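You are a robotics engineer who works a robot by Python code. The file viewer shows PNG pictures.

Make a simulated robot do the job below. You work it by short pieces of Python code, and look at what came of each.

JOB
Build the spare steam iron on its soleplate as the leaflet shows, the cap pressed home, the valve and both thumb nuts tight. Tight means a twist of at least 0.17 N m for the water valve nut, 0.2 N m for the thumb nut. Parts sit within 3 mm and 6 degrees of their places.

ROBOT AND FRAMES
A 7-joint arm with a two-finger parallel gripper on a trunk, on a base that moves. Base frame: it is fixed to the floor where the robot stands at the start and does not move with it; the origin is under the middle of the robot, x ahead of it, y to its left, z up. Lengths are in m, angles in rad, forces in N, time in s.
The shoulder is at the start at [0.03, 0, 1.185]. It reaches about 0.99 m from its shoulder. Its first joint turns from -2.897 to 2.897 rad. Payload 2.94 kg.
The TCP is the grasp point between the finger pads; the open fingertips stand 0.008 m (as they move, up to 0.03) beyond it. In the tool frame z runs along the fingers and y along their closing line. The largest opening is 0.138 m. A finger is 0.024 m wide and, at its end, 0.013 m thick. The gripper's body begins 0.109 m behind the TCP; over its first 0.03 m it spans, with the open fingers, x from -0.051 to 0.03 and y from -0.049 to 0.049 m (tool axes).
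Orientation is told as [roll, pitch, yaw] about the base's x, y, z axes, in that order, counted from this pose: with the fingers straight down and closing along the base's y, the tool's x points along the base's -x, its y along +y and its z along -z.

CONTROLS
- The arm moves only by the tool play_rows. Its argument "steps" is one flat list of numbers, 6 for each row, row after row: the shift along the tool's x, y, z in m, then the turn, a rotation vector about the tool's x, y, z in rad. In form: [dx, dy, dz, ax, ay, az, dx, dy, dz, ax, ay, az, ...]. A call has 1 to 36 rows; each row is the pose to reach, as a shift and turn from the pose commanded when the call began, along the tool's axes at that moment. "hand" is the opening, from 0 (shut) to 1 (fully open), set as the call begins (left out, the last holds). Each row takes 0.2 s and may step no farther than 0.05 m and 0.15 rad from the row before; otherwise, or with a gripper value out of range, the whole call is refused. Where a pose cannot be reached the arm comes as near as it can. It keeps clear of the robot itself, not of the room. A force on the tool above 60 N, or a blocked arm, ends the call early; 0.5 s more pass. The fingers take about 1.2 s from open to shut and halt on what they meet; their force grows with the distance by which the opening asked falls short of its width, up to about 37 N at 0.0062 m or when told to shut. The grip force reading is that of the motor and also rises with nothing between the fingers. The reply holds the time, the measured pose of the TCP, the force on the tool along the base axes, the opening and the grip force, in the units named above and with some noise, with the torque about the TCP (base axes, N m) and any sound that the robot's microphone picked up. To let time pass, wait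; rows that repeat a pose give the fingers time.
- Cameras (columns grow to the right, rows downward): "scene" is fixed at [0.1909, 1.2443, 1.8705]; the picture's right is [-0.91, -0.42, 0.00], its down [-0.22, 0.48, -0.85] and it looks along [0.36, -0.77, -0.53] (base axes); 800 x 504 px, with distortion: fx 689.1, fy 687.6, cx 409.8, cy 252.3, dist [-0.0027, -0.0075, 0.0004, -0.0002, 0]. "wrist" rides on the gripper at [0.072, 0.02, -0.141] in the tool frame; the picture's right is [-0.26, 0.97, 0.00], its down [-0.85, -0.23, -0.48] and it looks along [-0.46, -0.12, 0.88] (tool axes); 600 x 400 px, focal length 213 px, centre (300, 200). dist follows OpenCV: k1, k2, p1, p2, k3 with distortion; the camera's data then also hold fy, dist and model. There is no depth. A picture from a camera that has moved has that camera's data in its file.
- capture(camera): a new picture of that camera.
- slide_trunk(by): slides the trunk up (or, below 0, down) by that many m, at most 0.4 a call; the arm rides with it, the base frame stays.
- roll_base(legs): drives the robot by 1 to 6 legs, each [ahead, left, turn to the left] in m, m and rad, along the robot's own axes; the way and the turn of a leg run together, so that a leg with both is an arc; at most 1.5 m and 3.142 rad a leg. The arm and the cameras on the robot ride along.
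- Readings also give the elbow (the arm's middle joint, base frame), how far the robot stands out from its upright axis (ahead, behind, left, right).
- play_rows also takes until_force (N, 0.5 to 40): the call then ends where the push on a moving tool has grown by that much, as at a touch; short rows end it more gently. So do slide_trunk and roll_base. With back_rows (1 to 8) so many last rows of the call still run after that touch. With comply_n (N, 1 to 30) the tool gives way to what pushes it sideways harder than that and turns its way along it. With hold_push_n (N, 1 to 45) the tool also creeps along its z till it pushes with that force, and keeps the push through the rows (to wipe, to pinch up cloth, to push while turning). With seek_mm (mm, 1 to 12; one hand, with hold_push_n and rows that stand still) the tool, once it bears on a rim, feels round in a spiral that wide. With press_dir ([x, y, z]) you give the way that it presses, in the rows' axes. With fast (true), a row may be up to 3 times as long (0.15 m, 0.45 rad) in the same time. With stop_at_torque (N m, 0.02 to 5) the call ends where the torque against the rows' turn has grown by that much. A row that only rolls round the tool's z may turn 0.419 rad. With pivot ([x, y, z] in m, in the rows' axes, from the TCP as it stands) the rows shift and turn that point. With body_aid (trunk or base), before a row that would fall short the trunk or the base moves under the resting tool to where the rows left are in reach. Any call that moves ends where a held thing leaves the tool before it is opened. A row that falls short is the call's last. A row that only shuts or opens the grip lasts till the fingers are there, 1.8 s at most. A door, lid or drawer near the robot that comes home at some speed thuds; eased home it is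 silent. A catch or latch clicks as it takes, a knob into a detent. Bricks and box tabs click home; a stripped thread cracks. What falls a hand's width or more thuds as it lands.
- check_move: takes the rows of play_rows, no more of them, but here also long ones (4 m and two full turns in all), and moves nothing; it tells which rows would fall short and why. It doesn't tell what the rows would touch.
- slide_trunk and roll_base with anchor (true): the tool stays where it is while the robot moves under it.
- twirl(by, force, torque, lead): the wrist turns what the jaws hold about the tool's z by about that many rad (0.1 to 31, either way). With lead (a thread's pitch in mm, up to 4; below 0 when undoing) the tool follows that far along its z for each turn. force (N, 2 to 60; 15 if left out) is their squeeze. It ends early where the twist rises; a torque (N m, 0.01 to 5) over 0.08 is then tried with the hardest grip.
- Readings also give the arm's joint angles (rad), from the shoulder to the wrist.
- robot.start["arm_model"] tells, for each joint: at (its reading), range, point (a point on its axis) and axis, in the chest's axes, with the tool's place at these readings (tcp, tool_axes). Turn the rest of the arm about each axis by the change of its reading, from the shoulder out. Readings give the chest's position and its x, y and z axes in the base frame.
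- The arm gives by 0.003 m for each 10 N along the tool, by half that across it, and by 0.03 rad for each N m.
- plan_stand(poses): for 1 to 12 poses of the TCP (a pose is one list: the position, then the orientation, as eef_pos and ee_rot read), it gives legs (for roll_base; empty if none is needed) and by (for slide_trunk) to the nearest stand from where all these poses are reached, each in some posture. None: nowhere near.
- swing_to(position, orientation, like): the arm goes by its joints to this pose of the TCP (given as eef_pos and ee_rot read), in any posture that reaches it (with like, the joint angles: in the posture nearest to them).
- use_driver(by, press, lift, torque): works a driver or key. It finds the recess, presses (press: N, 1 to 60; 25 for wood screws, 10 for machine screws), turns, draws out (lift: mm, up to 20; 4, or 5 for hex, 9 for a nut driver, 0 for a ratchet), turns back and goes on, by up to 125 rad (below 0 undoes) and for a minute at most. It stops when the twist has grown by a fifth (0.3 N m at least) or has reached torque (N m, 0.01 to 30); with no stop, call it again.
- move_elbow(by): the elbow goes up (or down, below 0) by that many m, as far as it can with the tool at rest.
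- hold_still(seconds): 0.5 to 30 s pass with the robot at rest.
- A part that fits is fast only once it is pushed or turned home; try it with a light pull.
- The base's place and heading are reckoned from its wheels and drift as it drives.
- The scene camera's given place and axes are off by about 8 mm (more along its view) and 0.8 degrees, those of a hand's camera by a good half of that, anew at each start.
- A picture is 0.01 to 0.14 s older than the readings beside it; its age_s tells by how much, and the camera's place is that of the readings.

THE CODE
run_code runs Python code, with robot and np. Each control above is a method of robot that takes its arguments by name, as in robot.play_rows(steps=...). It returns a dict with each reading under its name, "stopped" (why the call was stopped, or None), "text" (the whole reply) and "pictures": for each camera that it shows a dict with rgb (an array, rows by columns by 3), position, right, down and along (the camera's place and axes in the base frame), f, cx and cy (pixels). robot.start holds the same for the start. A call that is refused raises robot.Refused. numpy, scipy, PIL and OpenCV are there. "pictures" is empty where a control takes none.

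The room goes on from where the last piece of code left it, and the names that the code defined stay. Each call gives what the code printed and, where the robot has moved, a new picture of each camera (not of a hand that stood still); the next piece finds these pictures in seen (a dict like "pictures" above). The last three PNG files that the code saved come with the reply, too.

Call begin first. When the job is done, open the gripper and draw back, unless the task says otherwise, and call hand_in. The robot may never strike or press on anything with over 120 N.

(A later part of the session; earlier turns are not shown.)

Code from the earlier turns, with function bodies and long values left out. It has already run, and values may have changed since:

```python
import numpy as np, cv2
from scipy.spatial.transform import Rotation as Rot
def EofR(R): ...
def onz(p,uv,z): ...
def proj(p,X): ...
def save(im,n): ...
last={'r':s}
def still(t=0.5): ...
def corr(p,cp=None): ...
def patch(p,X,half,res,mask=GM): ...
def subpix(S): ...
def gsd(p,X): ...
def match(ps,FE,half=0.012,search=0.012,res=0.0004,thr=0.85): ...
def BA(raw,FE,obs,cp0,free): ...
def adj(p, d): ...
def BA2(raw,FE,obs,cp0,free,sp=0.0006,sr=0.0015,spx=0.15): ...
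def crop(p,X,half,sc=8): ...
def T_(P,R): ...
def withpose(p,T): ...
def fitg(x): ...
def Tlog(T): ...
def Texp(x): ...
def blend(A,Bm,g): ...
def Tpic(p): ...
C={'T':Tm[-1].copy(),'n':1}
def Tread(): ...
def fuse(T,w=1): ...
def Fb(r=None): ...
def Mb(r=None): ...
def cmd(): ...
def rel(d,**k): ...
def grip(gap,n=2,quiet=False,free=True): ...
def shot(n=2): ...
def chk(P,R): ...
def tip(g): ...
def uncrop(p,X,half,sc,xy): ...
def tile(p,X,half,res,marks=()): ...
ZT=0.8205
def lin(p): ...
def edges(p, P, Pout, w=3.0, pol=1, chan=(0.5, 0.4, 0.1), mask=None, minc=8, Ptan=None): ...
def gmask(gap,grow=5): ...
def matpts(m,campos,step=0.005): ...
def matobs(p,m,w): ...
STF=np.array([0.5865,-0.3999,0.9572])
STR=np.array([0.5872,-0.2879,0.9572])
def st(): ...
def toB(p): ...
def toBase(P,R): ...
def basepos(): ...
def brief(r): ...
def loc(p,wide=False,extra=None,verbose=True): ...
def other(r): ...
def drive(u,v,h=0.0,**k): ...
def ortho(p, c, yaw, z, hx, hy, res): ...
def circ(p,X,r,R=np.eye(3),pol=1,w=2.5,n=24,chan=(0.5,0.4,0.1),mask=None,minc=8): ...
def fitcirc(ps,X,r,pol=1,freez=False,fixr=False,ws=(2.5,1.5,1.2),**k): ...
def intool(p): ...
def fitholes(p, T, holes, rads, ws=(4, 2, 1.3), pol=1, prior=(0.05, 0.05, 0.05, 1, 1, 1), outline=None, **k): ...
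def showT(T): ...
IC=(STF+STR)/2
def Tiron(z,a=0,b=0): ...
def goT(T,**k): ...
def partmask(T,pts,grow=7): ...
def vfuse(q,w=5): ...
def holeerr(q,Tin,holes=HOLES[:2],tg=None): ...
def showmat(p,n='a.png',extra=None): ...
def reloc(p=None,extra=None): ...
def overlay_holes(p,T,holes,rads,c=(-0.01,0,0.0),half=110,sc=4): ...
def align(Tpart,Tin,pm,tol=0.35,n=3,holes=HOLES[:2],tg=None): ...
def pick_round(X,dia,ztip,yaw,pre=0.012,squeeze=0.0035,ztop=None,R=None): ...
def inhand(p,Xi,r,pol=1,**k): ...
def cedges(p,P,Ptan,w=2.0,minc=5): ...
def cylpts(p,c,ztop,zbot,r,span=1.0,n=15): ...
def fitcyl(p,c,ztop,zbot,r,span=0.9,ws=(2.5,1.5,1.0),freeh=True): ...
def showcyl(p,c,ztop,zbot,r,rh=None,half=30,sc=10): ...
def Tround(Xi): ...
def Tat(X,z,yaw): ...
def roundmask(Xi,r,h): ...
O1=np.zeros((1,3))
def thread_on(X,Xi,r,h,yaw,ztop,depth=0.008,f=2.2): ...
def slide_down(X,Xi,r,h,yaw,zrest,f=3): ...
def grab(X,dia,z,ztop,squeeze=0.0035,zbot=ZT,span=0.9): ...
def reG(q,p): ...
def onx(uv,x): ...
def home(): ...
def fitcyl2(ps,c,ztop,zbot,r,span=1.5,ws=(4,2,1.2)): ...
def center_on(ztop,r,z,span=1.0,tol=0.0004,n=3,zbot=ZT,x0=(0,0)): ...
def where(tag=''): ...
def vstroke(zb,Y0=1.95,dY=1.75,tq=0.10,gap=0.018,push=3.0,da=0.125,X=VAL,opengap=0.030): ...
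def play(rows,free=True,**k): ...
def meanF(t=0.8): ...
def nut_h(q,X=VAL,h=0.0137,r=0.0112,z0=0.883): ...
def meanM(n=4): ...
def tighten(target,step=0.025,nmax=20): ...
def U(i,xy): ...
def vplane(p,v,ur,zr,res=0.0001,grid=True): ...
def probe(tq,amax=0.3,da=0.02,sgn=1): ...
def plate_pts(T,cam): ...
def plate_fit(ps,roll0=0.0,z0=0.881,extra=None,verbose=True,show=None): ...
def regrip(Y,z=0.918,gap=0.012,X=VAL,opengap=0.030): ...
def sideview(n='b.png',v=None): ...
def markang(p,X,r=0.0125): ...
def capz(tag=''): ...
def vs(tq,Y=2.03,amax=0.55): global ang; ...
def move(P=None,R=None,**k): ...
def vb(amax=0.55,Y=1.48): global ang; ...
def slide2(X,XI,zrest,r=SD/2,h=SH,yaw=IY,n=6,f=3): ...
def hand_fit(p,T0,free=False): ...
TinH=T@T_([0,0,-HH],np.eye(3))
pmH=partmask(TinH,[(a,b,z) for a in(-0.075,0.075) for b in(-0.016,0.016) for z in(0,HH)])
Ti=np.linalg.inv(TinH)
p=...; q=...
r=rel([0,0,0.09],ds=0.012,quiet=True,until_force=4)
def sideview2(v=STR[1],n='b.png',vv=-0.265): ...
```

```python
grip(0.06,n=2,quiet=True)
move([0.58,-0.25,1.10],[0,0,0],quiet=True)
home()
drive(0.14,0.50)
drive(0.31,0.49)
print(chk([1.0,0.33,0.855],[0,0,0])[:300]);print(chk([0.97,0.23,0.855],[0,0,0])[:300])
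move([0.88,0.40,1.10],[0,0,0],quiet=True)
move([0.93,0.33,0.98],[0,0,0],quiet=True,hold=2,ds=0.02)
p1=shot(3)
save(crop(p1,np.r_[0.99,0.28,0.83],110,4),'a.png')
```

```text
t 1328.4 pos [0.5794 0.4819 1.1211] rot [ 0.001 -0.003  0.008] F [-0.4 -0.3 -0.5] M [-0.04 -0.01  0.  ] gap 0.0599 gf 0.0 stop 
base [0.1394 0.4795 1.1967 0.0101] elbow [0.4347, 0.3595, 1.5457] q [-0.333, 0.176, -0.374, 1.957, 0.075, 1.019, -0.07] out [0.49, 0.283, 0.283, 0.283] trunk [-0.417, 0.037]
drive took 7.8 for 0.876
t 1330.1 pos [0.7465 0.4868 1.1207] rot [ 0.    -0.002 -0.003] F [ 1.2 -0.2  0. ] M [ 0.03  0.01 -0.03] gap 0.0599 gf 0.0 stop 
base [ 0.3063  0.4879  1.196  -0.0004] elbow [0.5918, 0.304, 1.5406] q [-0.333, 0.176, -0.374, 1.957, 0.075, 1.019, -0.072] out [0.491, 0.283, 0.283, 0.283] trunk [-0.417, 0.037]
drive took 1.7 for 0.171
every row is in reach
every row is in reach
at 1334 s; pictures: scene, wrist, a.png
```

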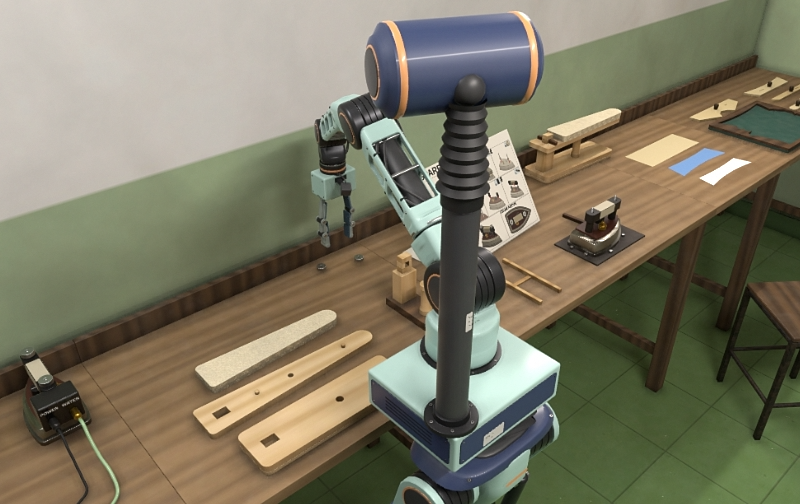

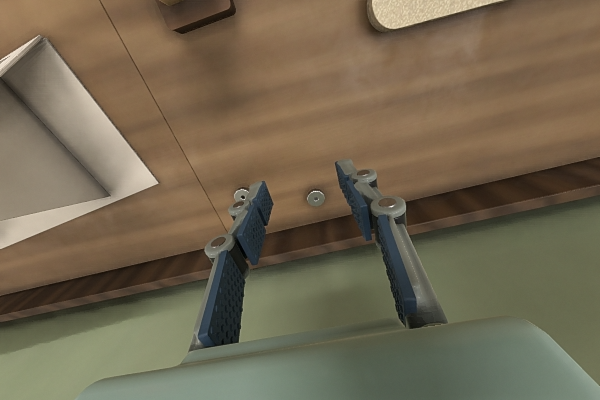

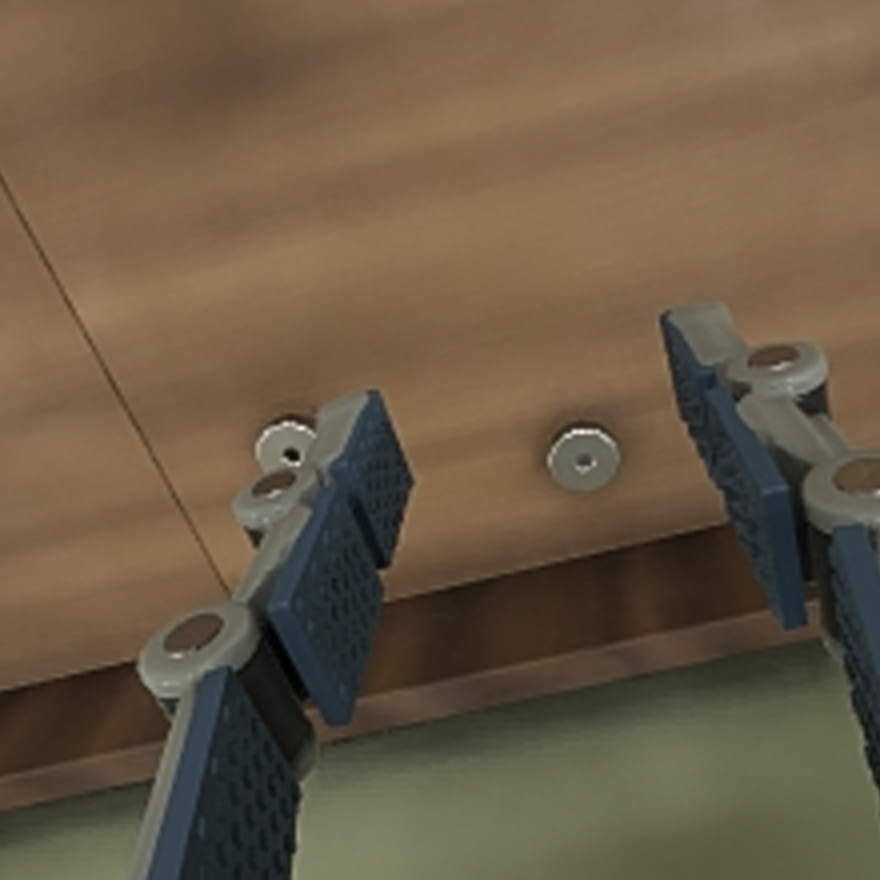

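```python
N1=onz(p1,np.array([316,198.5]),ZT+0.01);N2=onz(p1,np.array([242,196]),ZT+0.01);print(N1,N2)
print('board foot',onz(p1,np.array([300,226]),ZT),onz(p1,np.array([450,190]),ZT))
grip(0.10,n=2,quiet=True)
move([0.94,0.32,0.90],[0,0,0],quiet=True,hold=2,ds=0.015);p2=shot(4)
move([0.985,0.365,0.89],[0,0,0],quiet=True,hold=2,ds=0.015);p3=shot(4)
move([0.99,0.315,0.89],[0,0,0],quiet=True,hold=2,ds=0.015);p4=shot(4)
save(np.hstack([crop(p,N1,25,12) for p in (p2,p3,p4)]),'a.png')
```

```text
[1.0139 0.3309 0.8305] [0.9787 0.2235 0.8305]
board foot [1.0638 0.2914 0.8205] [1.0623 0.5354 0.8205]
at 1339 s; pictures: scene, wrist, a.png
```

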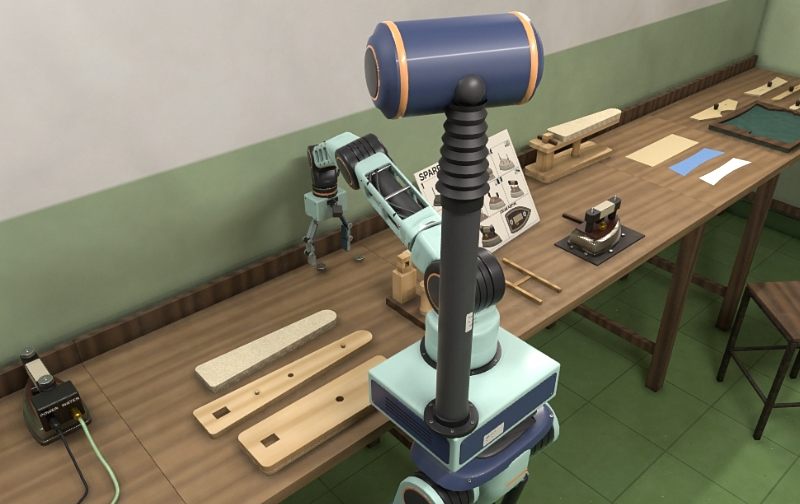

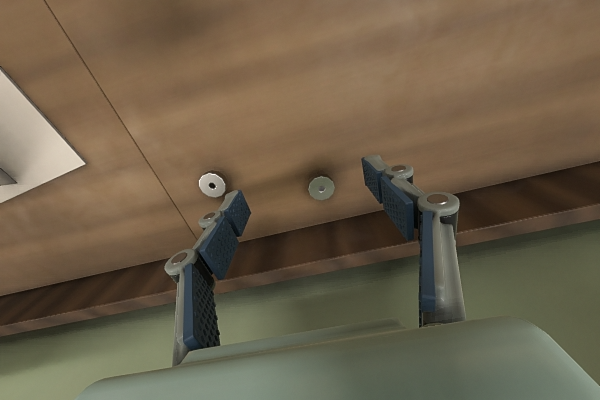

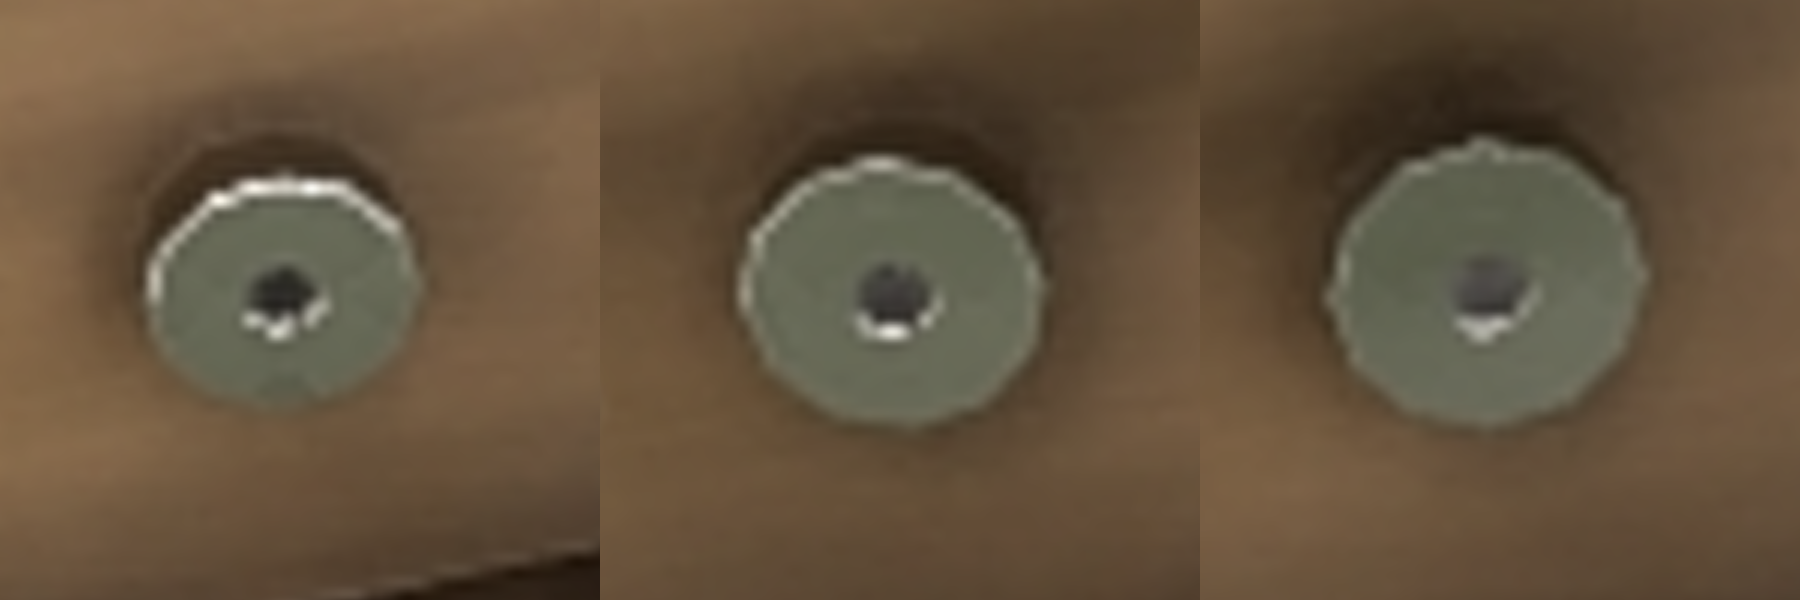

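```python
o=fitcirc([p2,p3,p4],N1,0.013,pol=1,chan=(1,-1,0),minc=3,freez=True,ws=(4,2.5,1.5));print(o)
o2=fitcirc([p1,p2,p3,p4],N1,0.013,pol=1,chan=(1,0,-1),minc=3,freez=True,ws=(4,2.5,1.5));print(o2)
gam=lambda im:(255*(im/255.)**0.6).astype(np.uint8)
save(gam(np.hstack([crop(p,N2,25,12) for p in (p2,p3,p4)])),'a.png')
```

```text
(array([1.014 , 0.3298, 0.8286]), np.float64(0.013519931508012038), 0.2621565904480734, 72)
(array([1.0138, 0.3299, 0.8283]), np.float64(0.013879537156200682), 0.2607045915270816, 93)
at 1339 s; pictures: a.png
```

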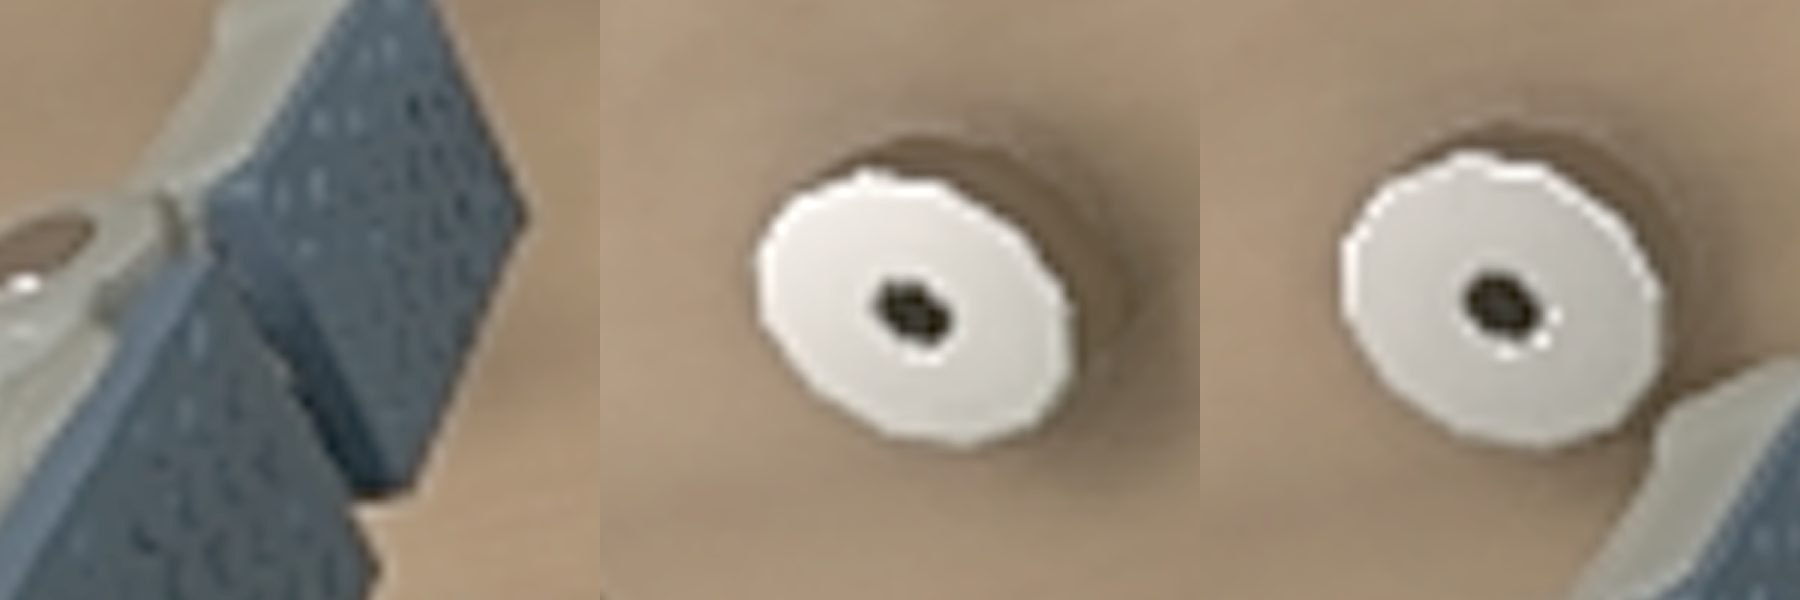

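```python
print(last['r']['stands out'],basepos(),cmd()[0])
for px in [(400,205),(550,172)]: print('foot',onz(p4,np.array(px),ZT))
im=cv2.resize(p4['rgb'],None,fx=2,fy=2,interpolation=cv2.INTER_CUBIC)
for (u,z,col) in [(1.063,ZT,(255,0,0)),(1.063,ZT+0.06,(0,255,0)),(1.082,ZT+0.06,(0,0,255))]:
    for uv in proj(p4,np.array([[u,v,z] for v in np.arange(0.1,0.7,0.02)])): cv2.circle(im,(int(uv[0]*2),int(uv[1]*2)),2,col,-1)
save(im,'b.png')
```

```text
[0.732, 0.283, 0.283, 0.283] [ 0.3076  0.4883  1.1958 -0.0004] [0.9898 0.3152 0.89  ]
foot [1.062  0.4112 0.8205]
foot [1.0636 0.5646 0.8205]
at 1339 s; pictures: b.png
```

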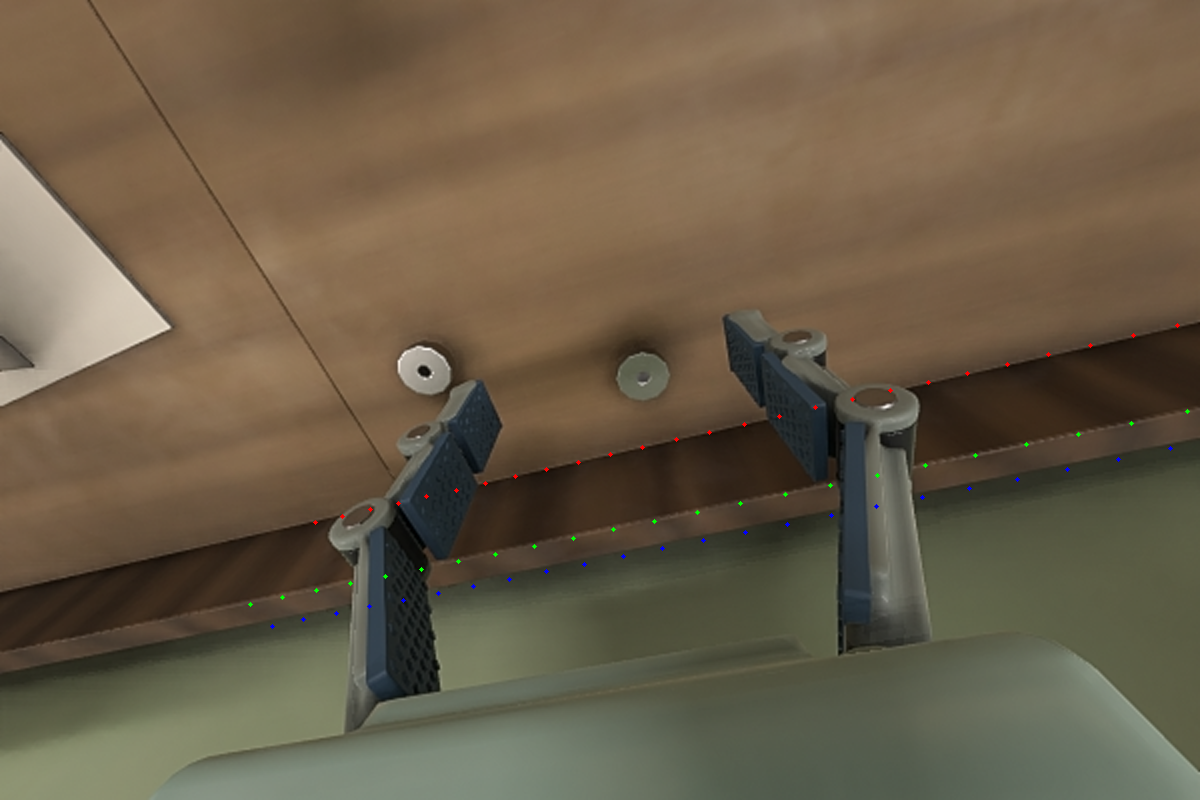

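```python
NH=0.0085;NR=0.0135
def nutfit(p,zt,x0=(0,0),ws=(3,2,1.3)):
    pt=intool(p);best=None
    o=fitcirc([pt],np.r_[x0[0],x0[1],zt],NR,pol=1,chan=(1,-1,0),minc=3,ws=ws,mask=gmask(p['gap'],3))
    return o
def nutshow(p,X,r=NR,half=24,sc=12):
    pt=intool(p);im=gam(crop(pt,X,half,sc)).copy();u0=proj(pt,np.array(X))-half;t=np.linspace(0,2*np.pi,25)
    for rr,col in((r,(255,0,0)),(0.003,(0,255,0))):
        for u in (proj(pt,np.array(X)+rr*np.c_[np.cos(t),np.sin(t),0*t])-u0)*sc: cv2.circle(im,(int(u[0]*16),int(u[1]*16)),24,col,-1,cv2.LINE_AA,4)
    return im
N1=o[0].copy()
grip(0.040,n=2,quiet=True)
r=move([N1[0],N1[1],0.872],[0,0,0],ds=0.004,until_force=3,quiet=True,hold=1);print(r['stopped'])
pb=shot(3);zt=0.5*(pb['tcp'][2]+cmd()[0][2])
o=nutfit(pb,zt-ZT-NH);print(o,zt)
save(nutshow(pb,o[0],o[1]),'a.png')
print(tip(0.04),tip(0.027),last['r']['stands out'])
```

```text
None
(array([0.0009, 0.0001, 0.0426]), np.float64(0.013519777974206205), 0.1432754114552498, 24) 0.8716032946239047
0.02971872566261201 0.02960858978305135 [0.758, 0.283, 0.283, 0.283]
at 1343 s; pictures: scene, wrist, a.png
```

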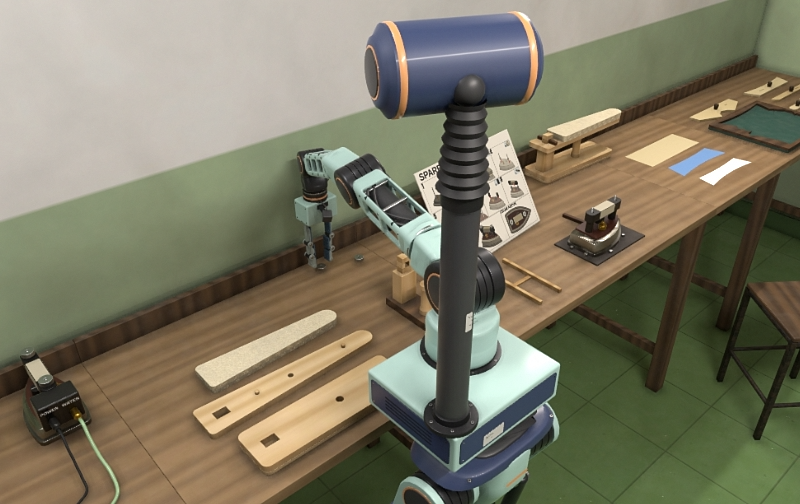

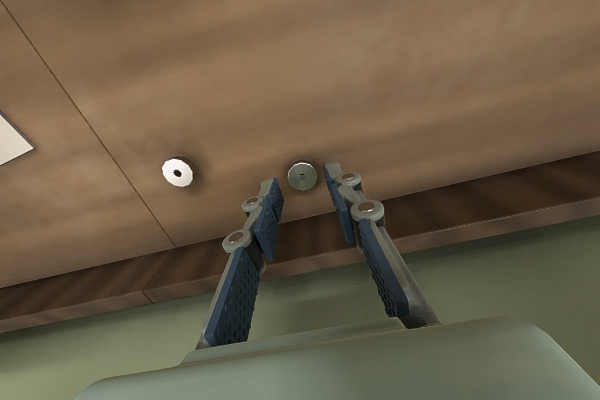

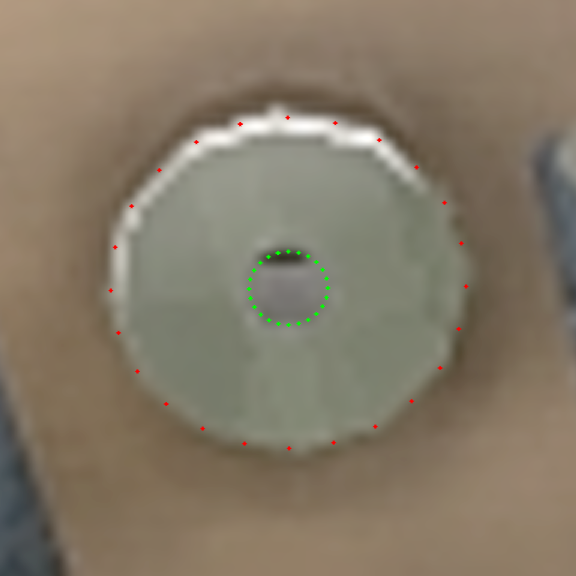

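```python
NH=0.008
def nutgrab():
    pb=shot(3);zt=0.5*(pb['tcp'][2]+cmd()[0][2])
    o=nutfit(pb,zt-ZT-NH);print(o)
    X=cmd()[0][:2]+(cmd()[1]@np.r_[o[0][:2],0])[:2]
    r=move([X[0],X[1],0.855],ds=0.003,until_force=3,free=False,quiet=True);print(r['stopped'])
    r=move([X[0],X[1],0.848],ds=0.0006,until_force=2.5,free=False,quiet=True);print(r['stopped'],cmd()[0],st()[0],Fb())
    if r['stopped']: rel([0,0,0.0008],ds=0.001,free=False,quiet=True,hold=1)
    pb=shot(3);zt=0.5*(pb['tcp'][2]+cmd()[0][2]);print('zt',zt,Fb())
    o=nutfit(pb,zt-ZT-NH);print(o)
    r=grip(0.0225,n=4)
    pb=shot(3);zt=0.5*(pb['tcp'][2]+cmd()[0][2])
    o=nutfit(pb,zt-ZT-NH);print(o,zt)
    rel([0,0,0.03],ds=0.005,hold=2)
    pc=shot(3);o2=nutfit(pc,zt-ZT-NH,o[0][:2]);print(o2)
    save(np.hstack([nutshow(pb,o[0],o[1]),nutshow(pc,o2[0],o2[1])]),'a.png')
    return np.r_[o2[0][:2],zt-ZT]
XI=nutgrab();print(XI)
```

```text
(array([0.0007, 0.    , 0.0431]), np.float64(0.013590211455530661), 0.15230911940936237, 24)
None
t 1347.2 pos [1.0145 0.3289 0.8491] rot [0.    0.001 0.001] F [-0.7  0.3 -0.5] M [0.   0.02 0.  ] gap 0.04 gf 0.0 stop stopped in row 12: the force on the tool changed by as much as was ask
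stopped in row 12: the force on the tool changed by as much as was asked; the commanded pose now lies on the row's line, as far along as the tool got [1.0134 0.3298 0.8491] [1.0145 0.3289 0.8491] [-0.6579  0.2593 -0.5   ]
zt 0.8505709921115558 [-0.2233  0.012  -1.2   ]
(array([-0.0008,  0.0004,  0.0221]), np.float64(0.013523097220666299), 0.10233760589492295, 24)
t 1349.3 pos [1.0136 0.3295 0.8509] rot [0.    0.001 0.001] F [-0.1 -0.   0.2] M [-0.01  0.01  0.02] gap 0.0264 gf 16.6 stop 
(array([-0.0008, -0.0004,  0.022 ]), np.float64(0.013488137665932697), 0.23335372714111086, 11) 0.8504952770164456
t 1351.2 pos [1.0126 0.3301 0.88  ] rot [-0.002  0.001  0.001] F [ 0.  -0.5 -0.3] M [-0.01 -0.   -0.03] gap 0.0264 gf 16.5 stop 
(array([-0.0007, -0.0002,  0.022 ]), np.float64(0.01348756407007545), 0.13180122189186158, 11)
[-0.0007 -0.0002  0.03  ]
at 1351 s; pictures: scene, wrist, a.png
```

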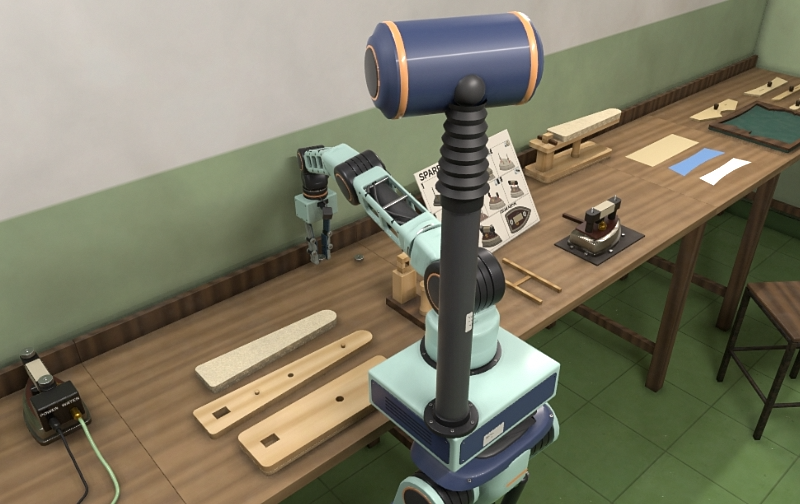

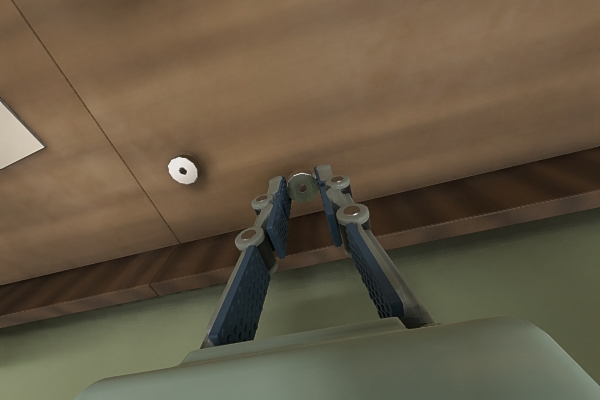

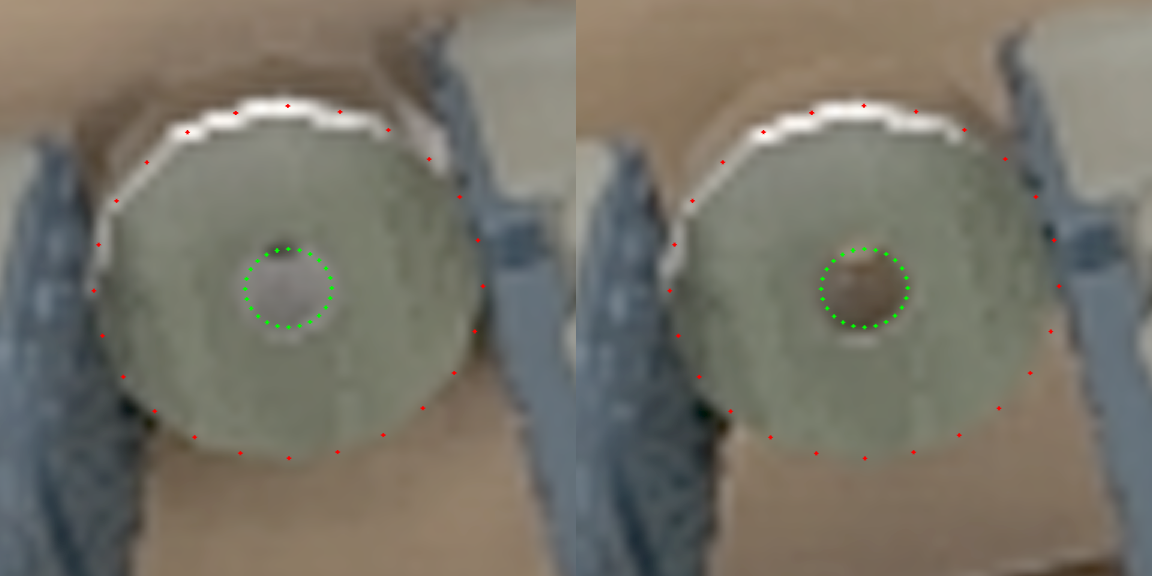

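```python
XI[2]=0.031;NH=0.009
def to_iron(XI):
    move([0.95,0.34,0.96],ds=0.015,quiet=True)
    move([0.88,0.42,1.10],quiet=True)
    home()
    drive(0.14,0.49)
    drive(0.14,-0.38)
    move([0.585,-0.345,1.06],[0,0,0],quiet=True,hold=2)
    m=roundmask(XI,NR,NH)
    q=reloc(None,m);q=loc(shot(2),extra=m);print(basepos())
    return m
pmN=to_iron(XI)
pc=shot(3);o2=nutfit(pc,0.022,XI[:2]);print(o2)
save(nutshow(pc,o2[0],o2[1]),'a.png')
```

```text
t 1358.1 pos [0.5854 0.4896 1.1209] rot [-0.     0.001  0.003] F [ 0.1  0.8 -0.3] M [ 0.05 -0.03  0.  ] gap 0.0264 gf 16.2 stop 
base [0.1434 0.4907 1.1963 0.0005] elbow [0.4457, 0.3679, 1.5466] q [-0.291, 0.176, -0.321, 1.951, 0.065, 1.025, -0.061] out [0.491, 0.283, 0.283, 0.283] trunk [-0.417, 0.037]
drive took 1.7 for 0.168
t 1365.9 pos [ 0.582  -0.3657  1.1207] rot [-0.001  0.001 -0.002] F [0.4 0.3 0.6] M [-0.01  0.03  0.01] gap 0.0264 gf 16.0 stop 
base [ 0.1406 -0.3634  1.1956 -0.0039] elbow [0.1129, -0.4239, 1.5421] q [-0.291, 0.176, -0.321, 1.951, 0.065, 1.025, -0.061] out [0.491, 0.283, 0.283, 0.283] trunk [-0.417, 0.037]
drive took 7.8 for 0.871
loc d(mrad,mm) [-0.11  0.06 -7.02 -7.52  1.13 -0.09] n [6, 44, 26, 26] med 0.06
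loc d(mrad,mm) [-0.11  0.05  0.01 -0.    0.   -0.09] n [6, 44, 26, 26] med 0.059
[ 0.1329 -0.3589  1.1956 -0.011 ]
(array([ 0.    , -0.0009,  0.022 ]), np.float64(0.014297545860364804), 0.1321985348033399, 6)
at 1367 s; pictures: scene, wrist, a.png
```

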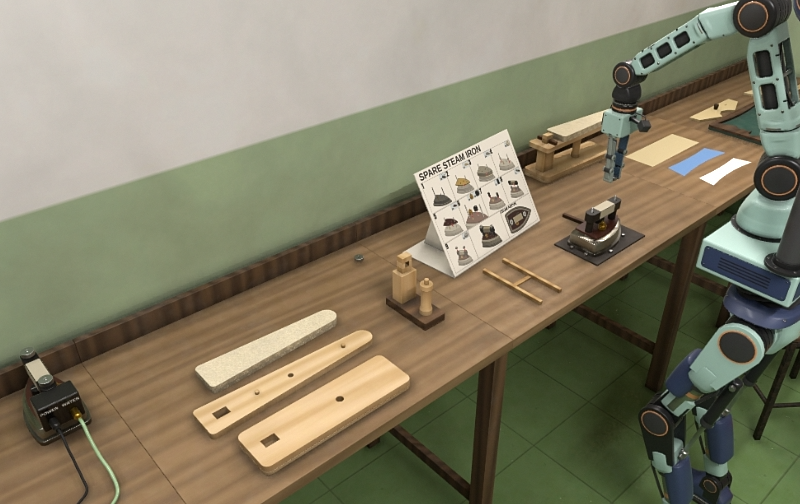

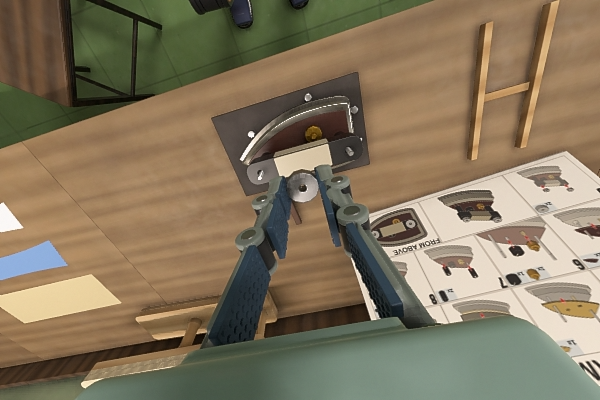

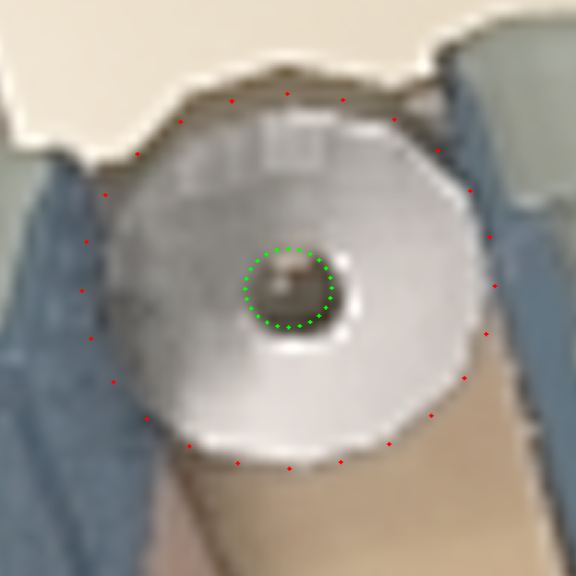

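```python
r,p,q=thread_on(STF,XI,NR,NH,0.0,0.9572,depth=0.006,f=2.2)
print(r['stopped'],Fb())
save(gam(crop(p,np.r_[STF[:2],0.96],40,12)),'a.png')
```

```text
loc d(mrad,mm) [-0.22  0.76  1.08 -0.33  0.03 -0.33] n [15, 44, 15, 18] med 0.048
   err [[0.23, 0.26, 0.34]]
t 1371.8 pos [ 0.5857 -0.3995  0.9871] rot [0.001 0.001 0.   ] F [0.8 0.6 0.4] M [0.02 0.02 0.  ] gap 0.0264 gf 16.3 stop stopped in row 8: the force on the tool changed by as much as was aske
loc d(mrad,mm) [ 0.11 -0.08  0.28  0.3   0.57 -0.22] n [17, 44, 15, 18] med 0.051
at [[ 0.84  0.05 -0.68]]
stopped in row 8: the force on the tool changed by as much as was asked; the commanded pose now lies on the row's line, as far along as the tool got [0.8374 0.582  0.4   ]
at 1372 s; pictures: scene, wrist, a.png
```

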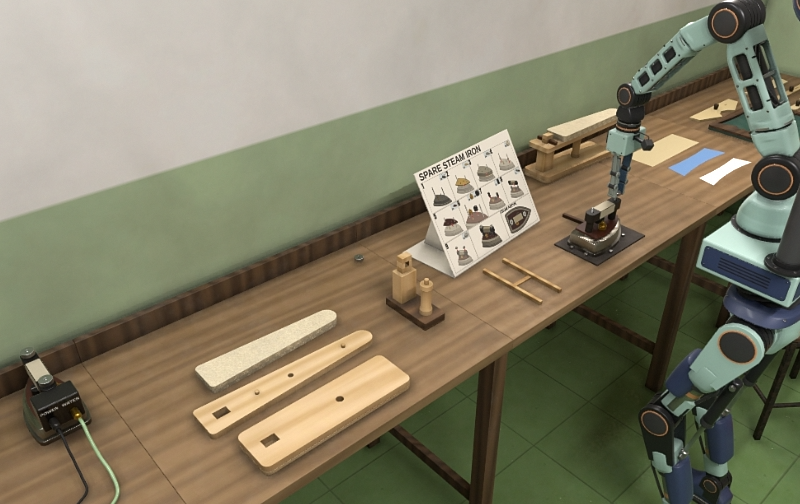

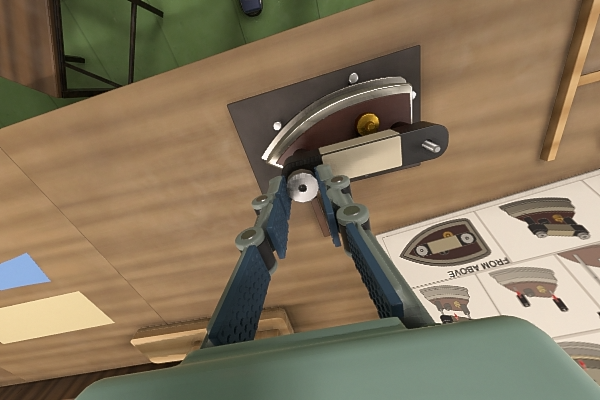

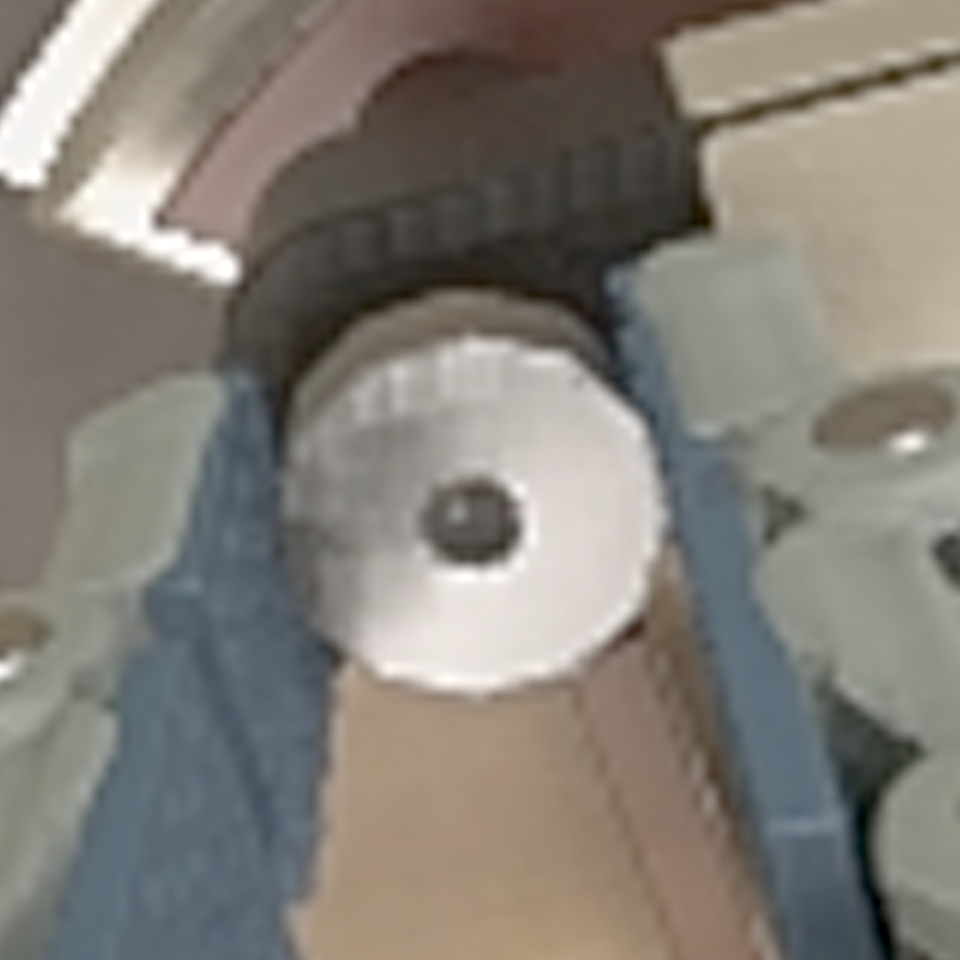

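```python
TinN=Tround(XI);TiN=np.linalg.inv(TinN)
def nuterr(X,n=2):
    q=loc(shot(n),extra=pmN,verbose=False);return holeerr(q,TinN,O1,[np.r_[X[:2],0.9572]])[0],q
for i in range(2):
    e,q=nuterr(STF);vfuse(q,8)
    goT(Tat(STF,0.9580,0.0)@TiN,quiet=True,free=False,hold=1);print(nuterr(STF)[0])
    r=goT(Tat(STF,0.951,0.0)@TiN,ds=0.0006,until_force=3,free=False,quiet=True);print(nuterr(STF)[0],Fb(),bool(r['stopped']))
    if np.abs(nuterr(STF)[0][:2]).max()<0.5: break
```

```text
[-0.81  0.13  0.82]
t 1373.8 pos [ 0.5843 -0.399   0.9892] rot [ 0.007 -0.005 -0.002] F [-0.4  0.  -0.3] M [ 0.   -0.05 -0.04] gap 0.0264 gf 16.2 stop stopped in row 5: the force on the tool changed by as much as was aske
[-0.99  0.22  0.21] [-0.4466  0.024  -0.3   ] True
[0.23 0.23 0.56]
t 1375.4 pos [ 0.5861 -0.3996  0.9876] rot [ 0.     0.001 -0.001] F [-0.5 -0.6  0.8] M [0.01 0.   0.01] gap 0.0264 gf 16.1 stop stopped in row 3: the force on the tool changed by as much as was aske
[ 0.33  0.1  -0.06] [-0.5224 -0.5542  0.8   ] True
at 1375 s; pictures: scene, wrist
```

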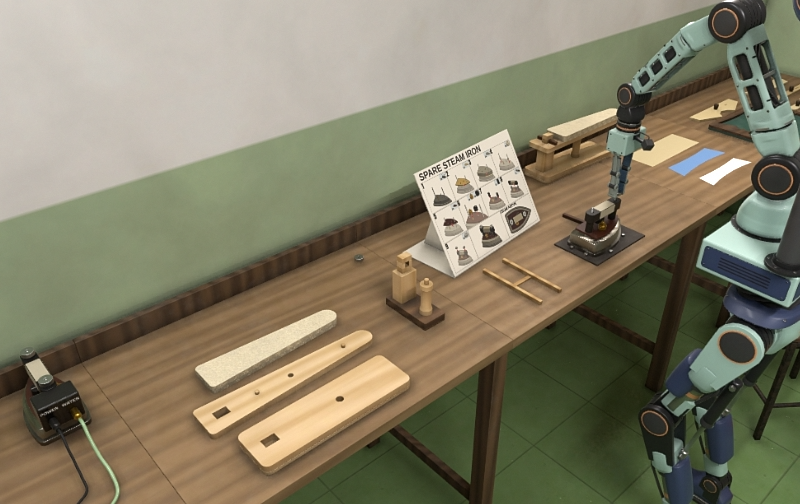

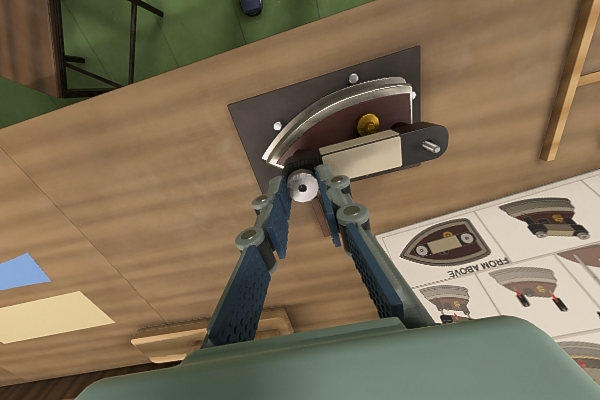

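```python
def turnrows(dY,n,p):
    p=np.r_[p[:2],0];rows=[]
    for i in range(n):
        a=dY*(i+1)/n;R=Rot.from_rotvec([0,0,a]).as_matrix();rows.append(np.r_[p-R@p,0,0,a])
    return rows
r=play([np.zeros(6)]*4,hold_push_n=3,free=False);print(nuterr(STF)[0],Fb())
q=nuterr(STF)[1];C['T']=T_(q['tcp'],q['R']);C['n']=4
r=play(turnrows(1.57,13,XI),hold_push_n=3,stop_at_torque=0.12,free=False);e,q=nuterr(STF);print(e,Fb(),Mb(),r['stopped'],EofR(q['R']))
C['T']=T_(q['tcp'],q['R']);C['n']=4
r=play(turnrows(1.57,13,XI),hold_push_n=3,stop_at_torque=0.12,free=False);e,q=nuterr(STF);print(e,Fb(),Mb(),r['stopped'],EofR(q['R']))
C['T']=T_(q['tcp'],q['R']);C['n']=4
r=rel([0,0,0.0025],ds=0.0006,quiet=True,free=False,hold=2);e,q=nuterr(STF);print('pull',e,Fb())
```

```text
[ 0.35  0.11 -0.07] [0.339  0.4744 2.9   ]
[  0.08  -1.35 -11.16] [-1.3439 -1.6745 -2.4   ] [-0.0438  0.1009  0.01  ] None [-0.0039 -0.0018 -1.5682]
[ -0.54  -0.1  -12.28] [-0.9567  2.2011  2.7   ] [0.0195 0.0303 0.    ] None [-0.0007 -0.0018 -3.135 ]
pull [ -0.38   0.06 -12.27] [-2.1369  1.9062 -2.6   ]
at 1384 s; pictures: scene, wrist
```

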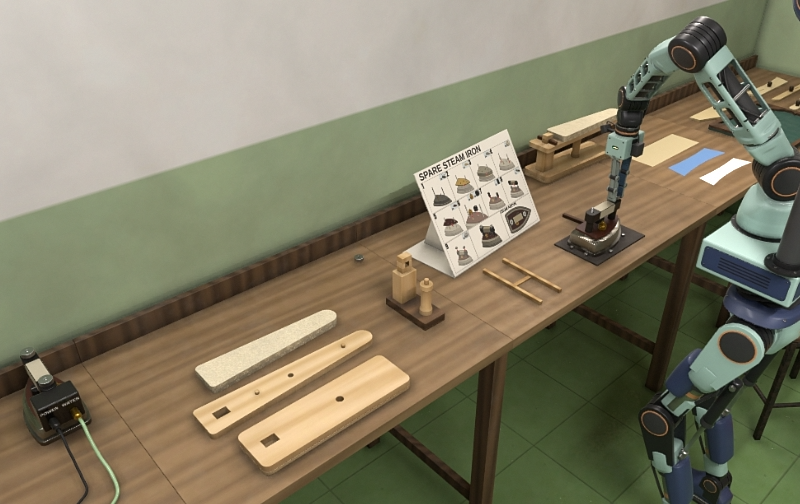

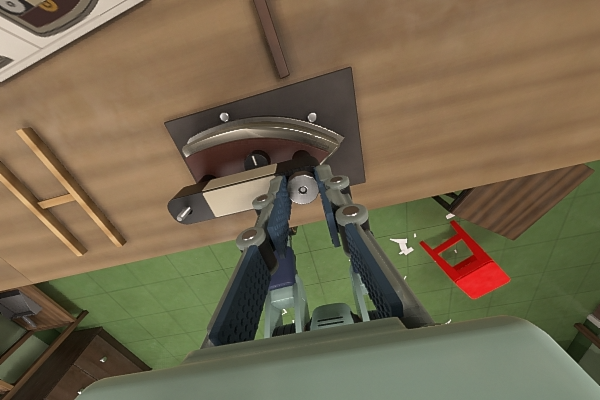

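```python
r=rel([0,0,-0.0012],ds=0.0006,quiet=True,free=False,hold=1);print(Fb())
pc=shot(4)
save(np.hstack([nutshow(pc,np.r_[XI[:2],0.022],half=36,sc=12),nutshow(p,np.r_[XI[:2],0.022],half=36,sc=12)]),'a.png')
```

```text
[-2.7348  3.2819 -2.    ]
at 1385 s; pictures: scene, wrist, a.png
```

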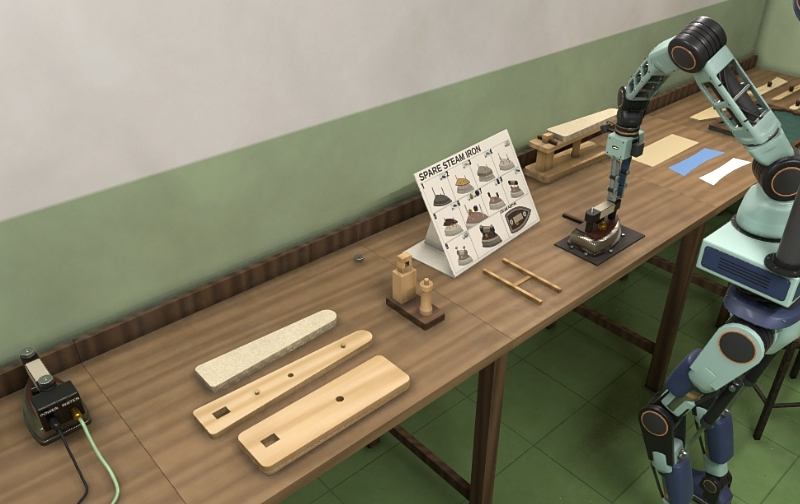

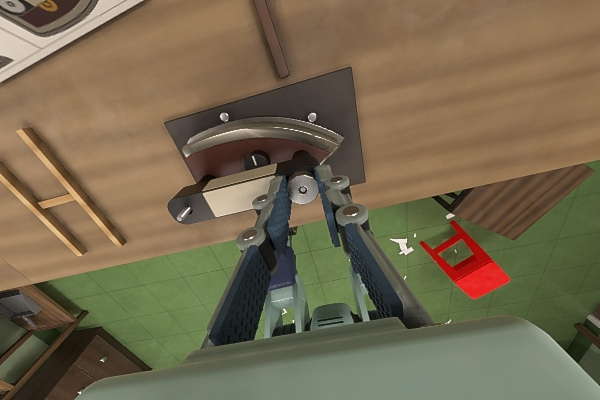

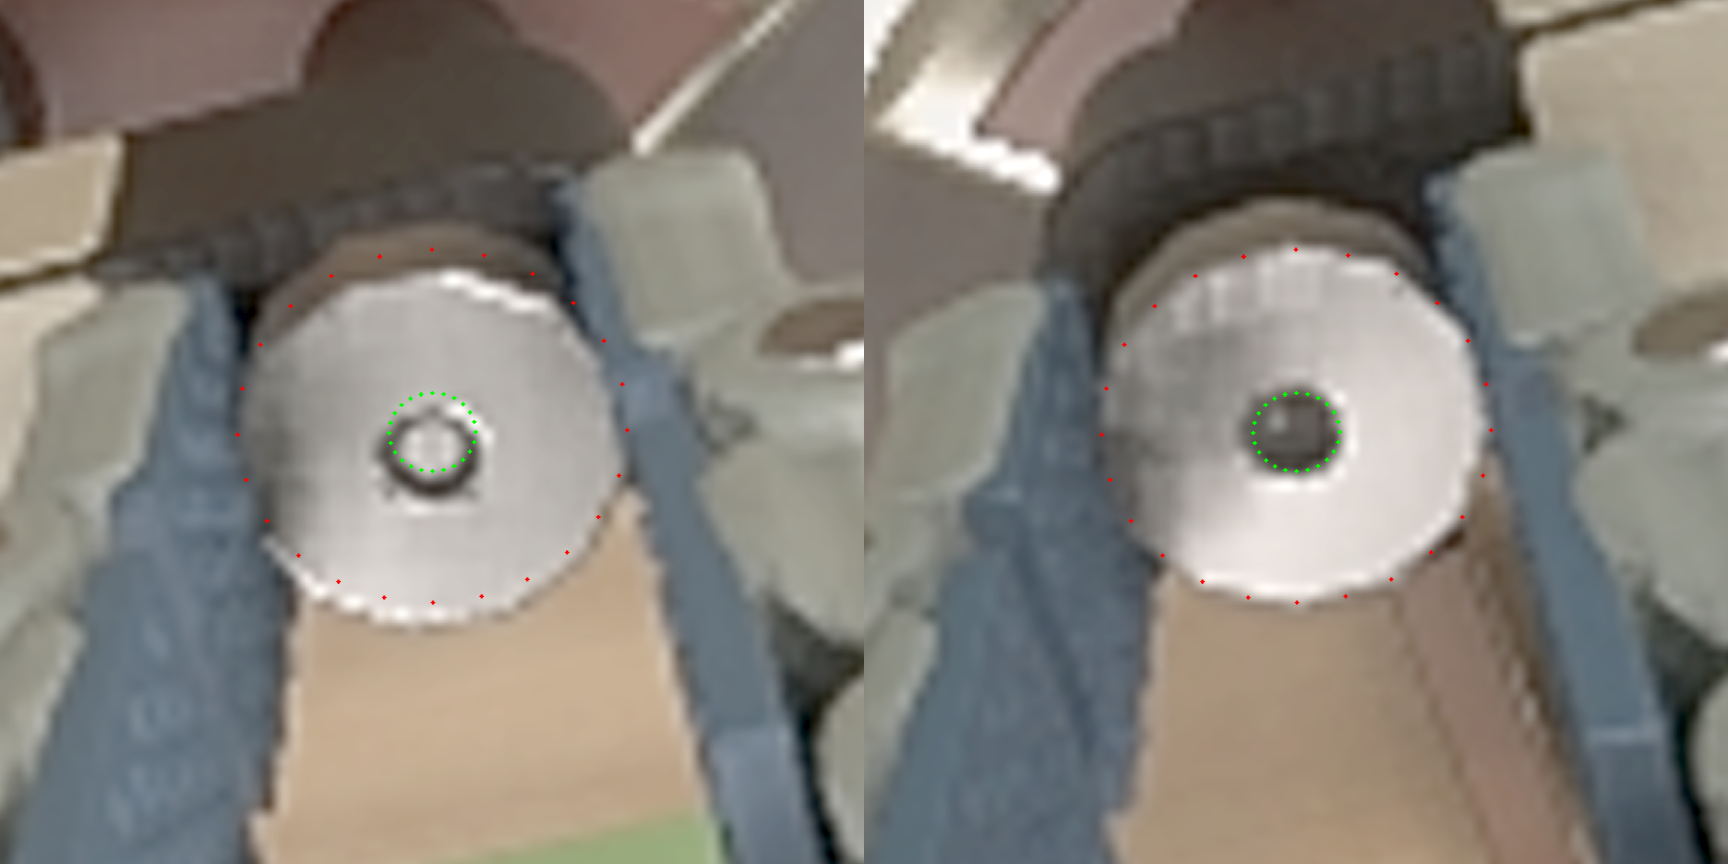

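```python
grip(0.038,n=3,quiet=True)
pa=loc(shot(3),extra=pmN,verbose=False);C['T']=T_(pa['tcp'],pa['R']);C['n']=4;print(pa['tcp'])
r=rel([0,0,0.035],ds=0.008,quiet=True,until_force=4)
grip(0.10,n=2,quiet=True)
move([0.587,-0.40,1.02],[0,0,-1.57],quiet=True)
move([0.587,-0.35,1.02],[0,0,-1.57],quiet=True,hold=2);pb=loc(shot(4),verbose=False)
move([0.56,-0.40,1.02],[0,0,0],quiet=True,hold=2);pc=loc(shot(4),verbose=False)
Xn=np.r_[STF[:2],0.957]
o=fitcirc([pb,pc],Xn,NR,pol=-1,minc=6,freez=True,ws=(4,2.5,1.5));print(o)
save(np.hstack([gam(crop(p_,Xn,30,10)) for p_ in (pa,pb,pc)]),'a.png')
```

```text
[ 0.5879 -0.4009  0.9759]
(array([ 0.5867, -0.3997,  0.9584]), np.float64(0.01315451078922403), 0.09838337172283211, 48)
at 1396 s; pictures: scene, wrist, a.png
```

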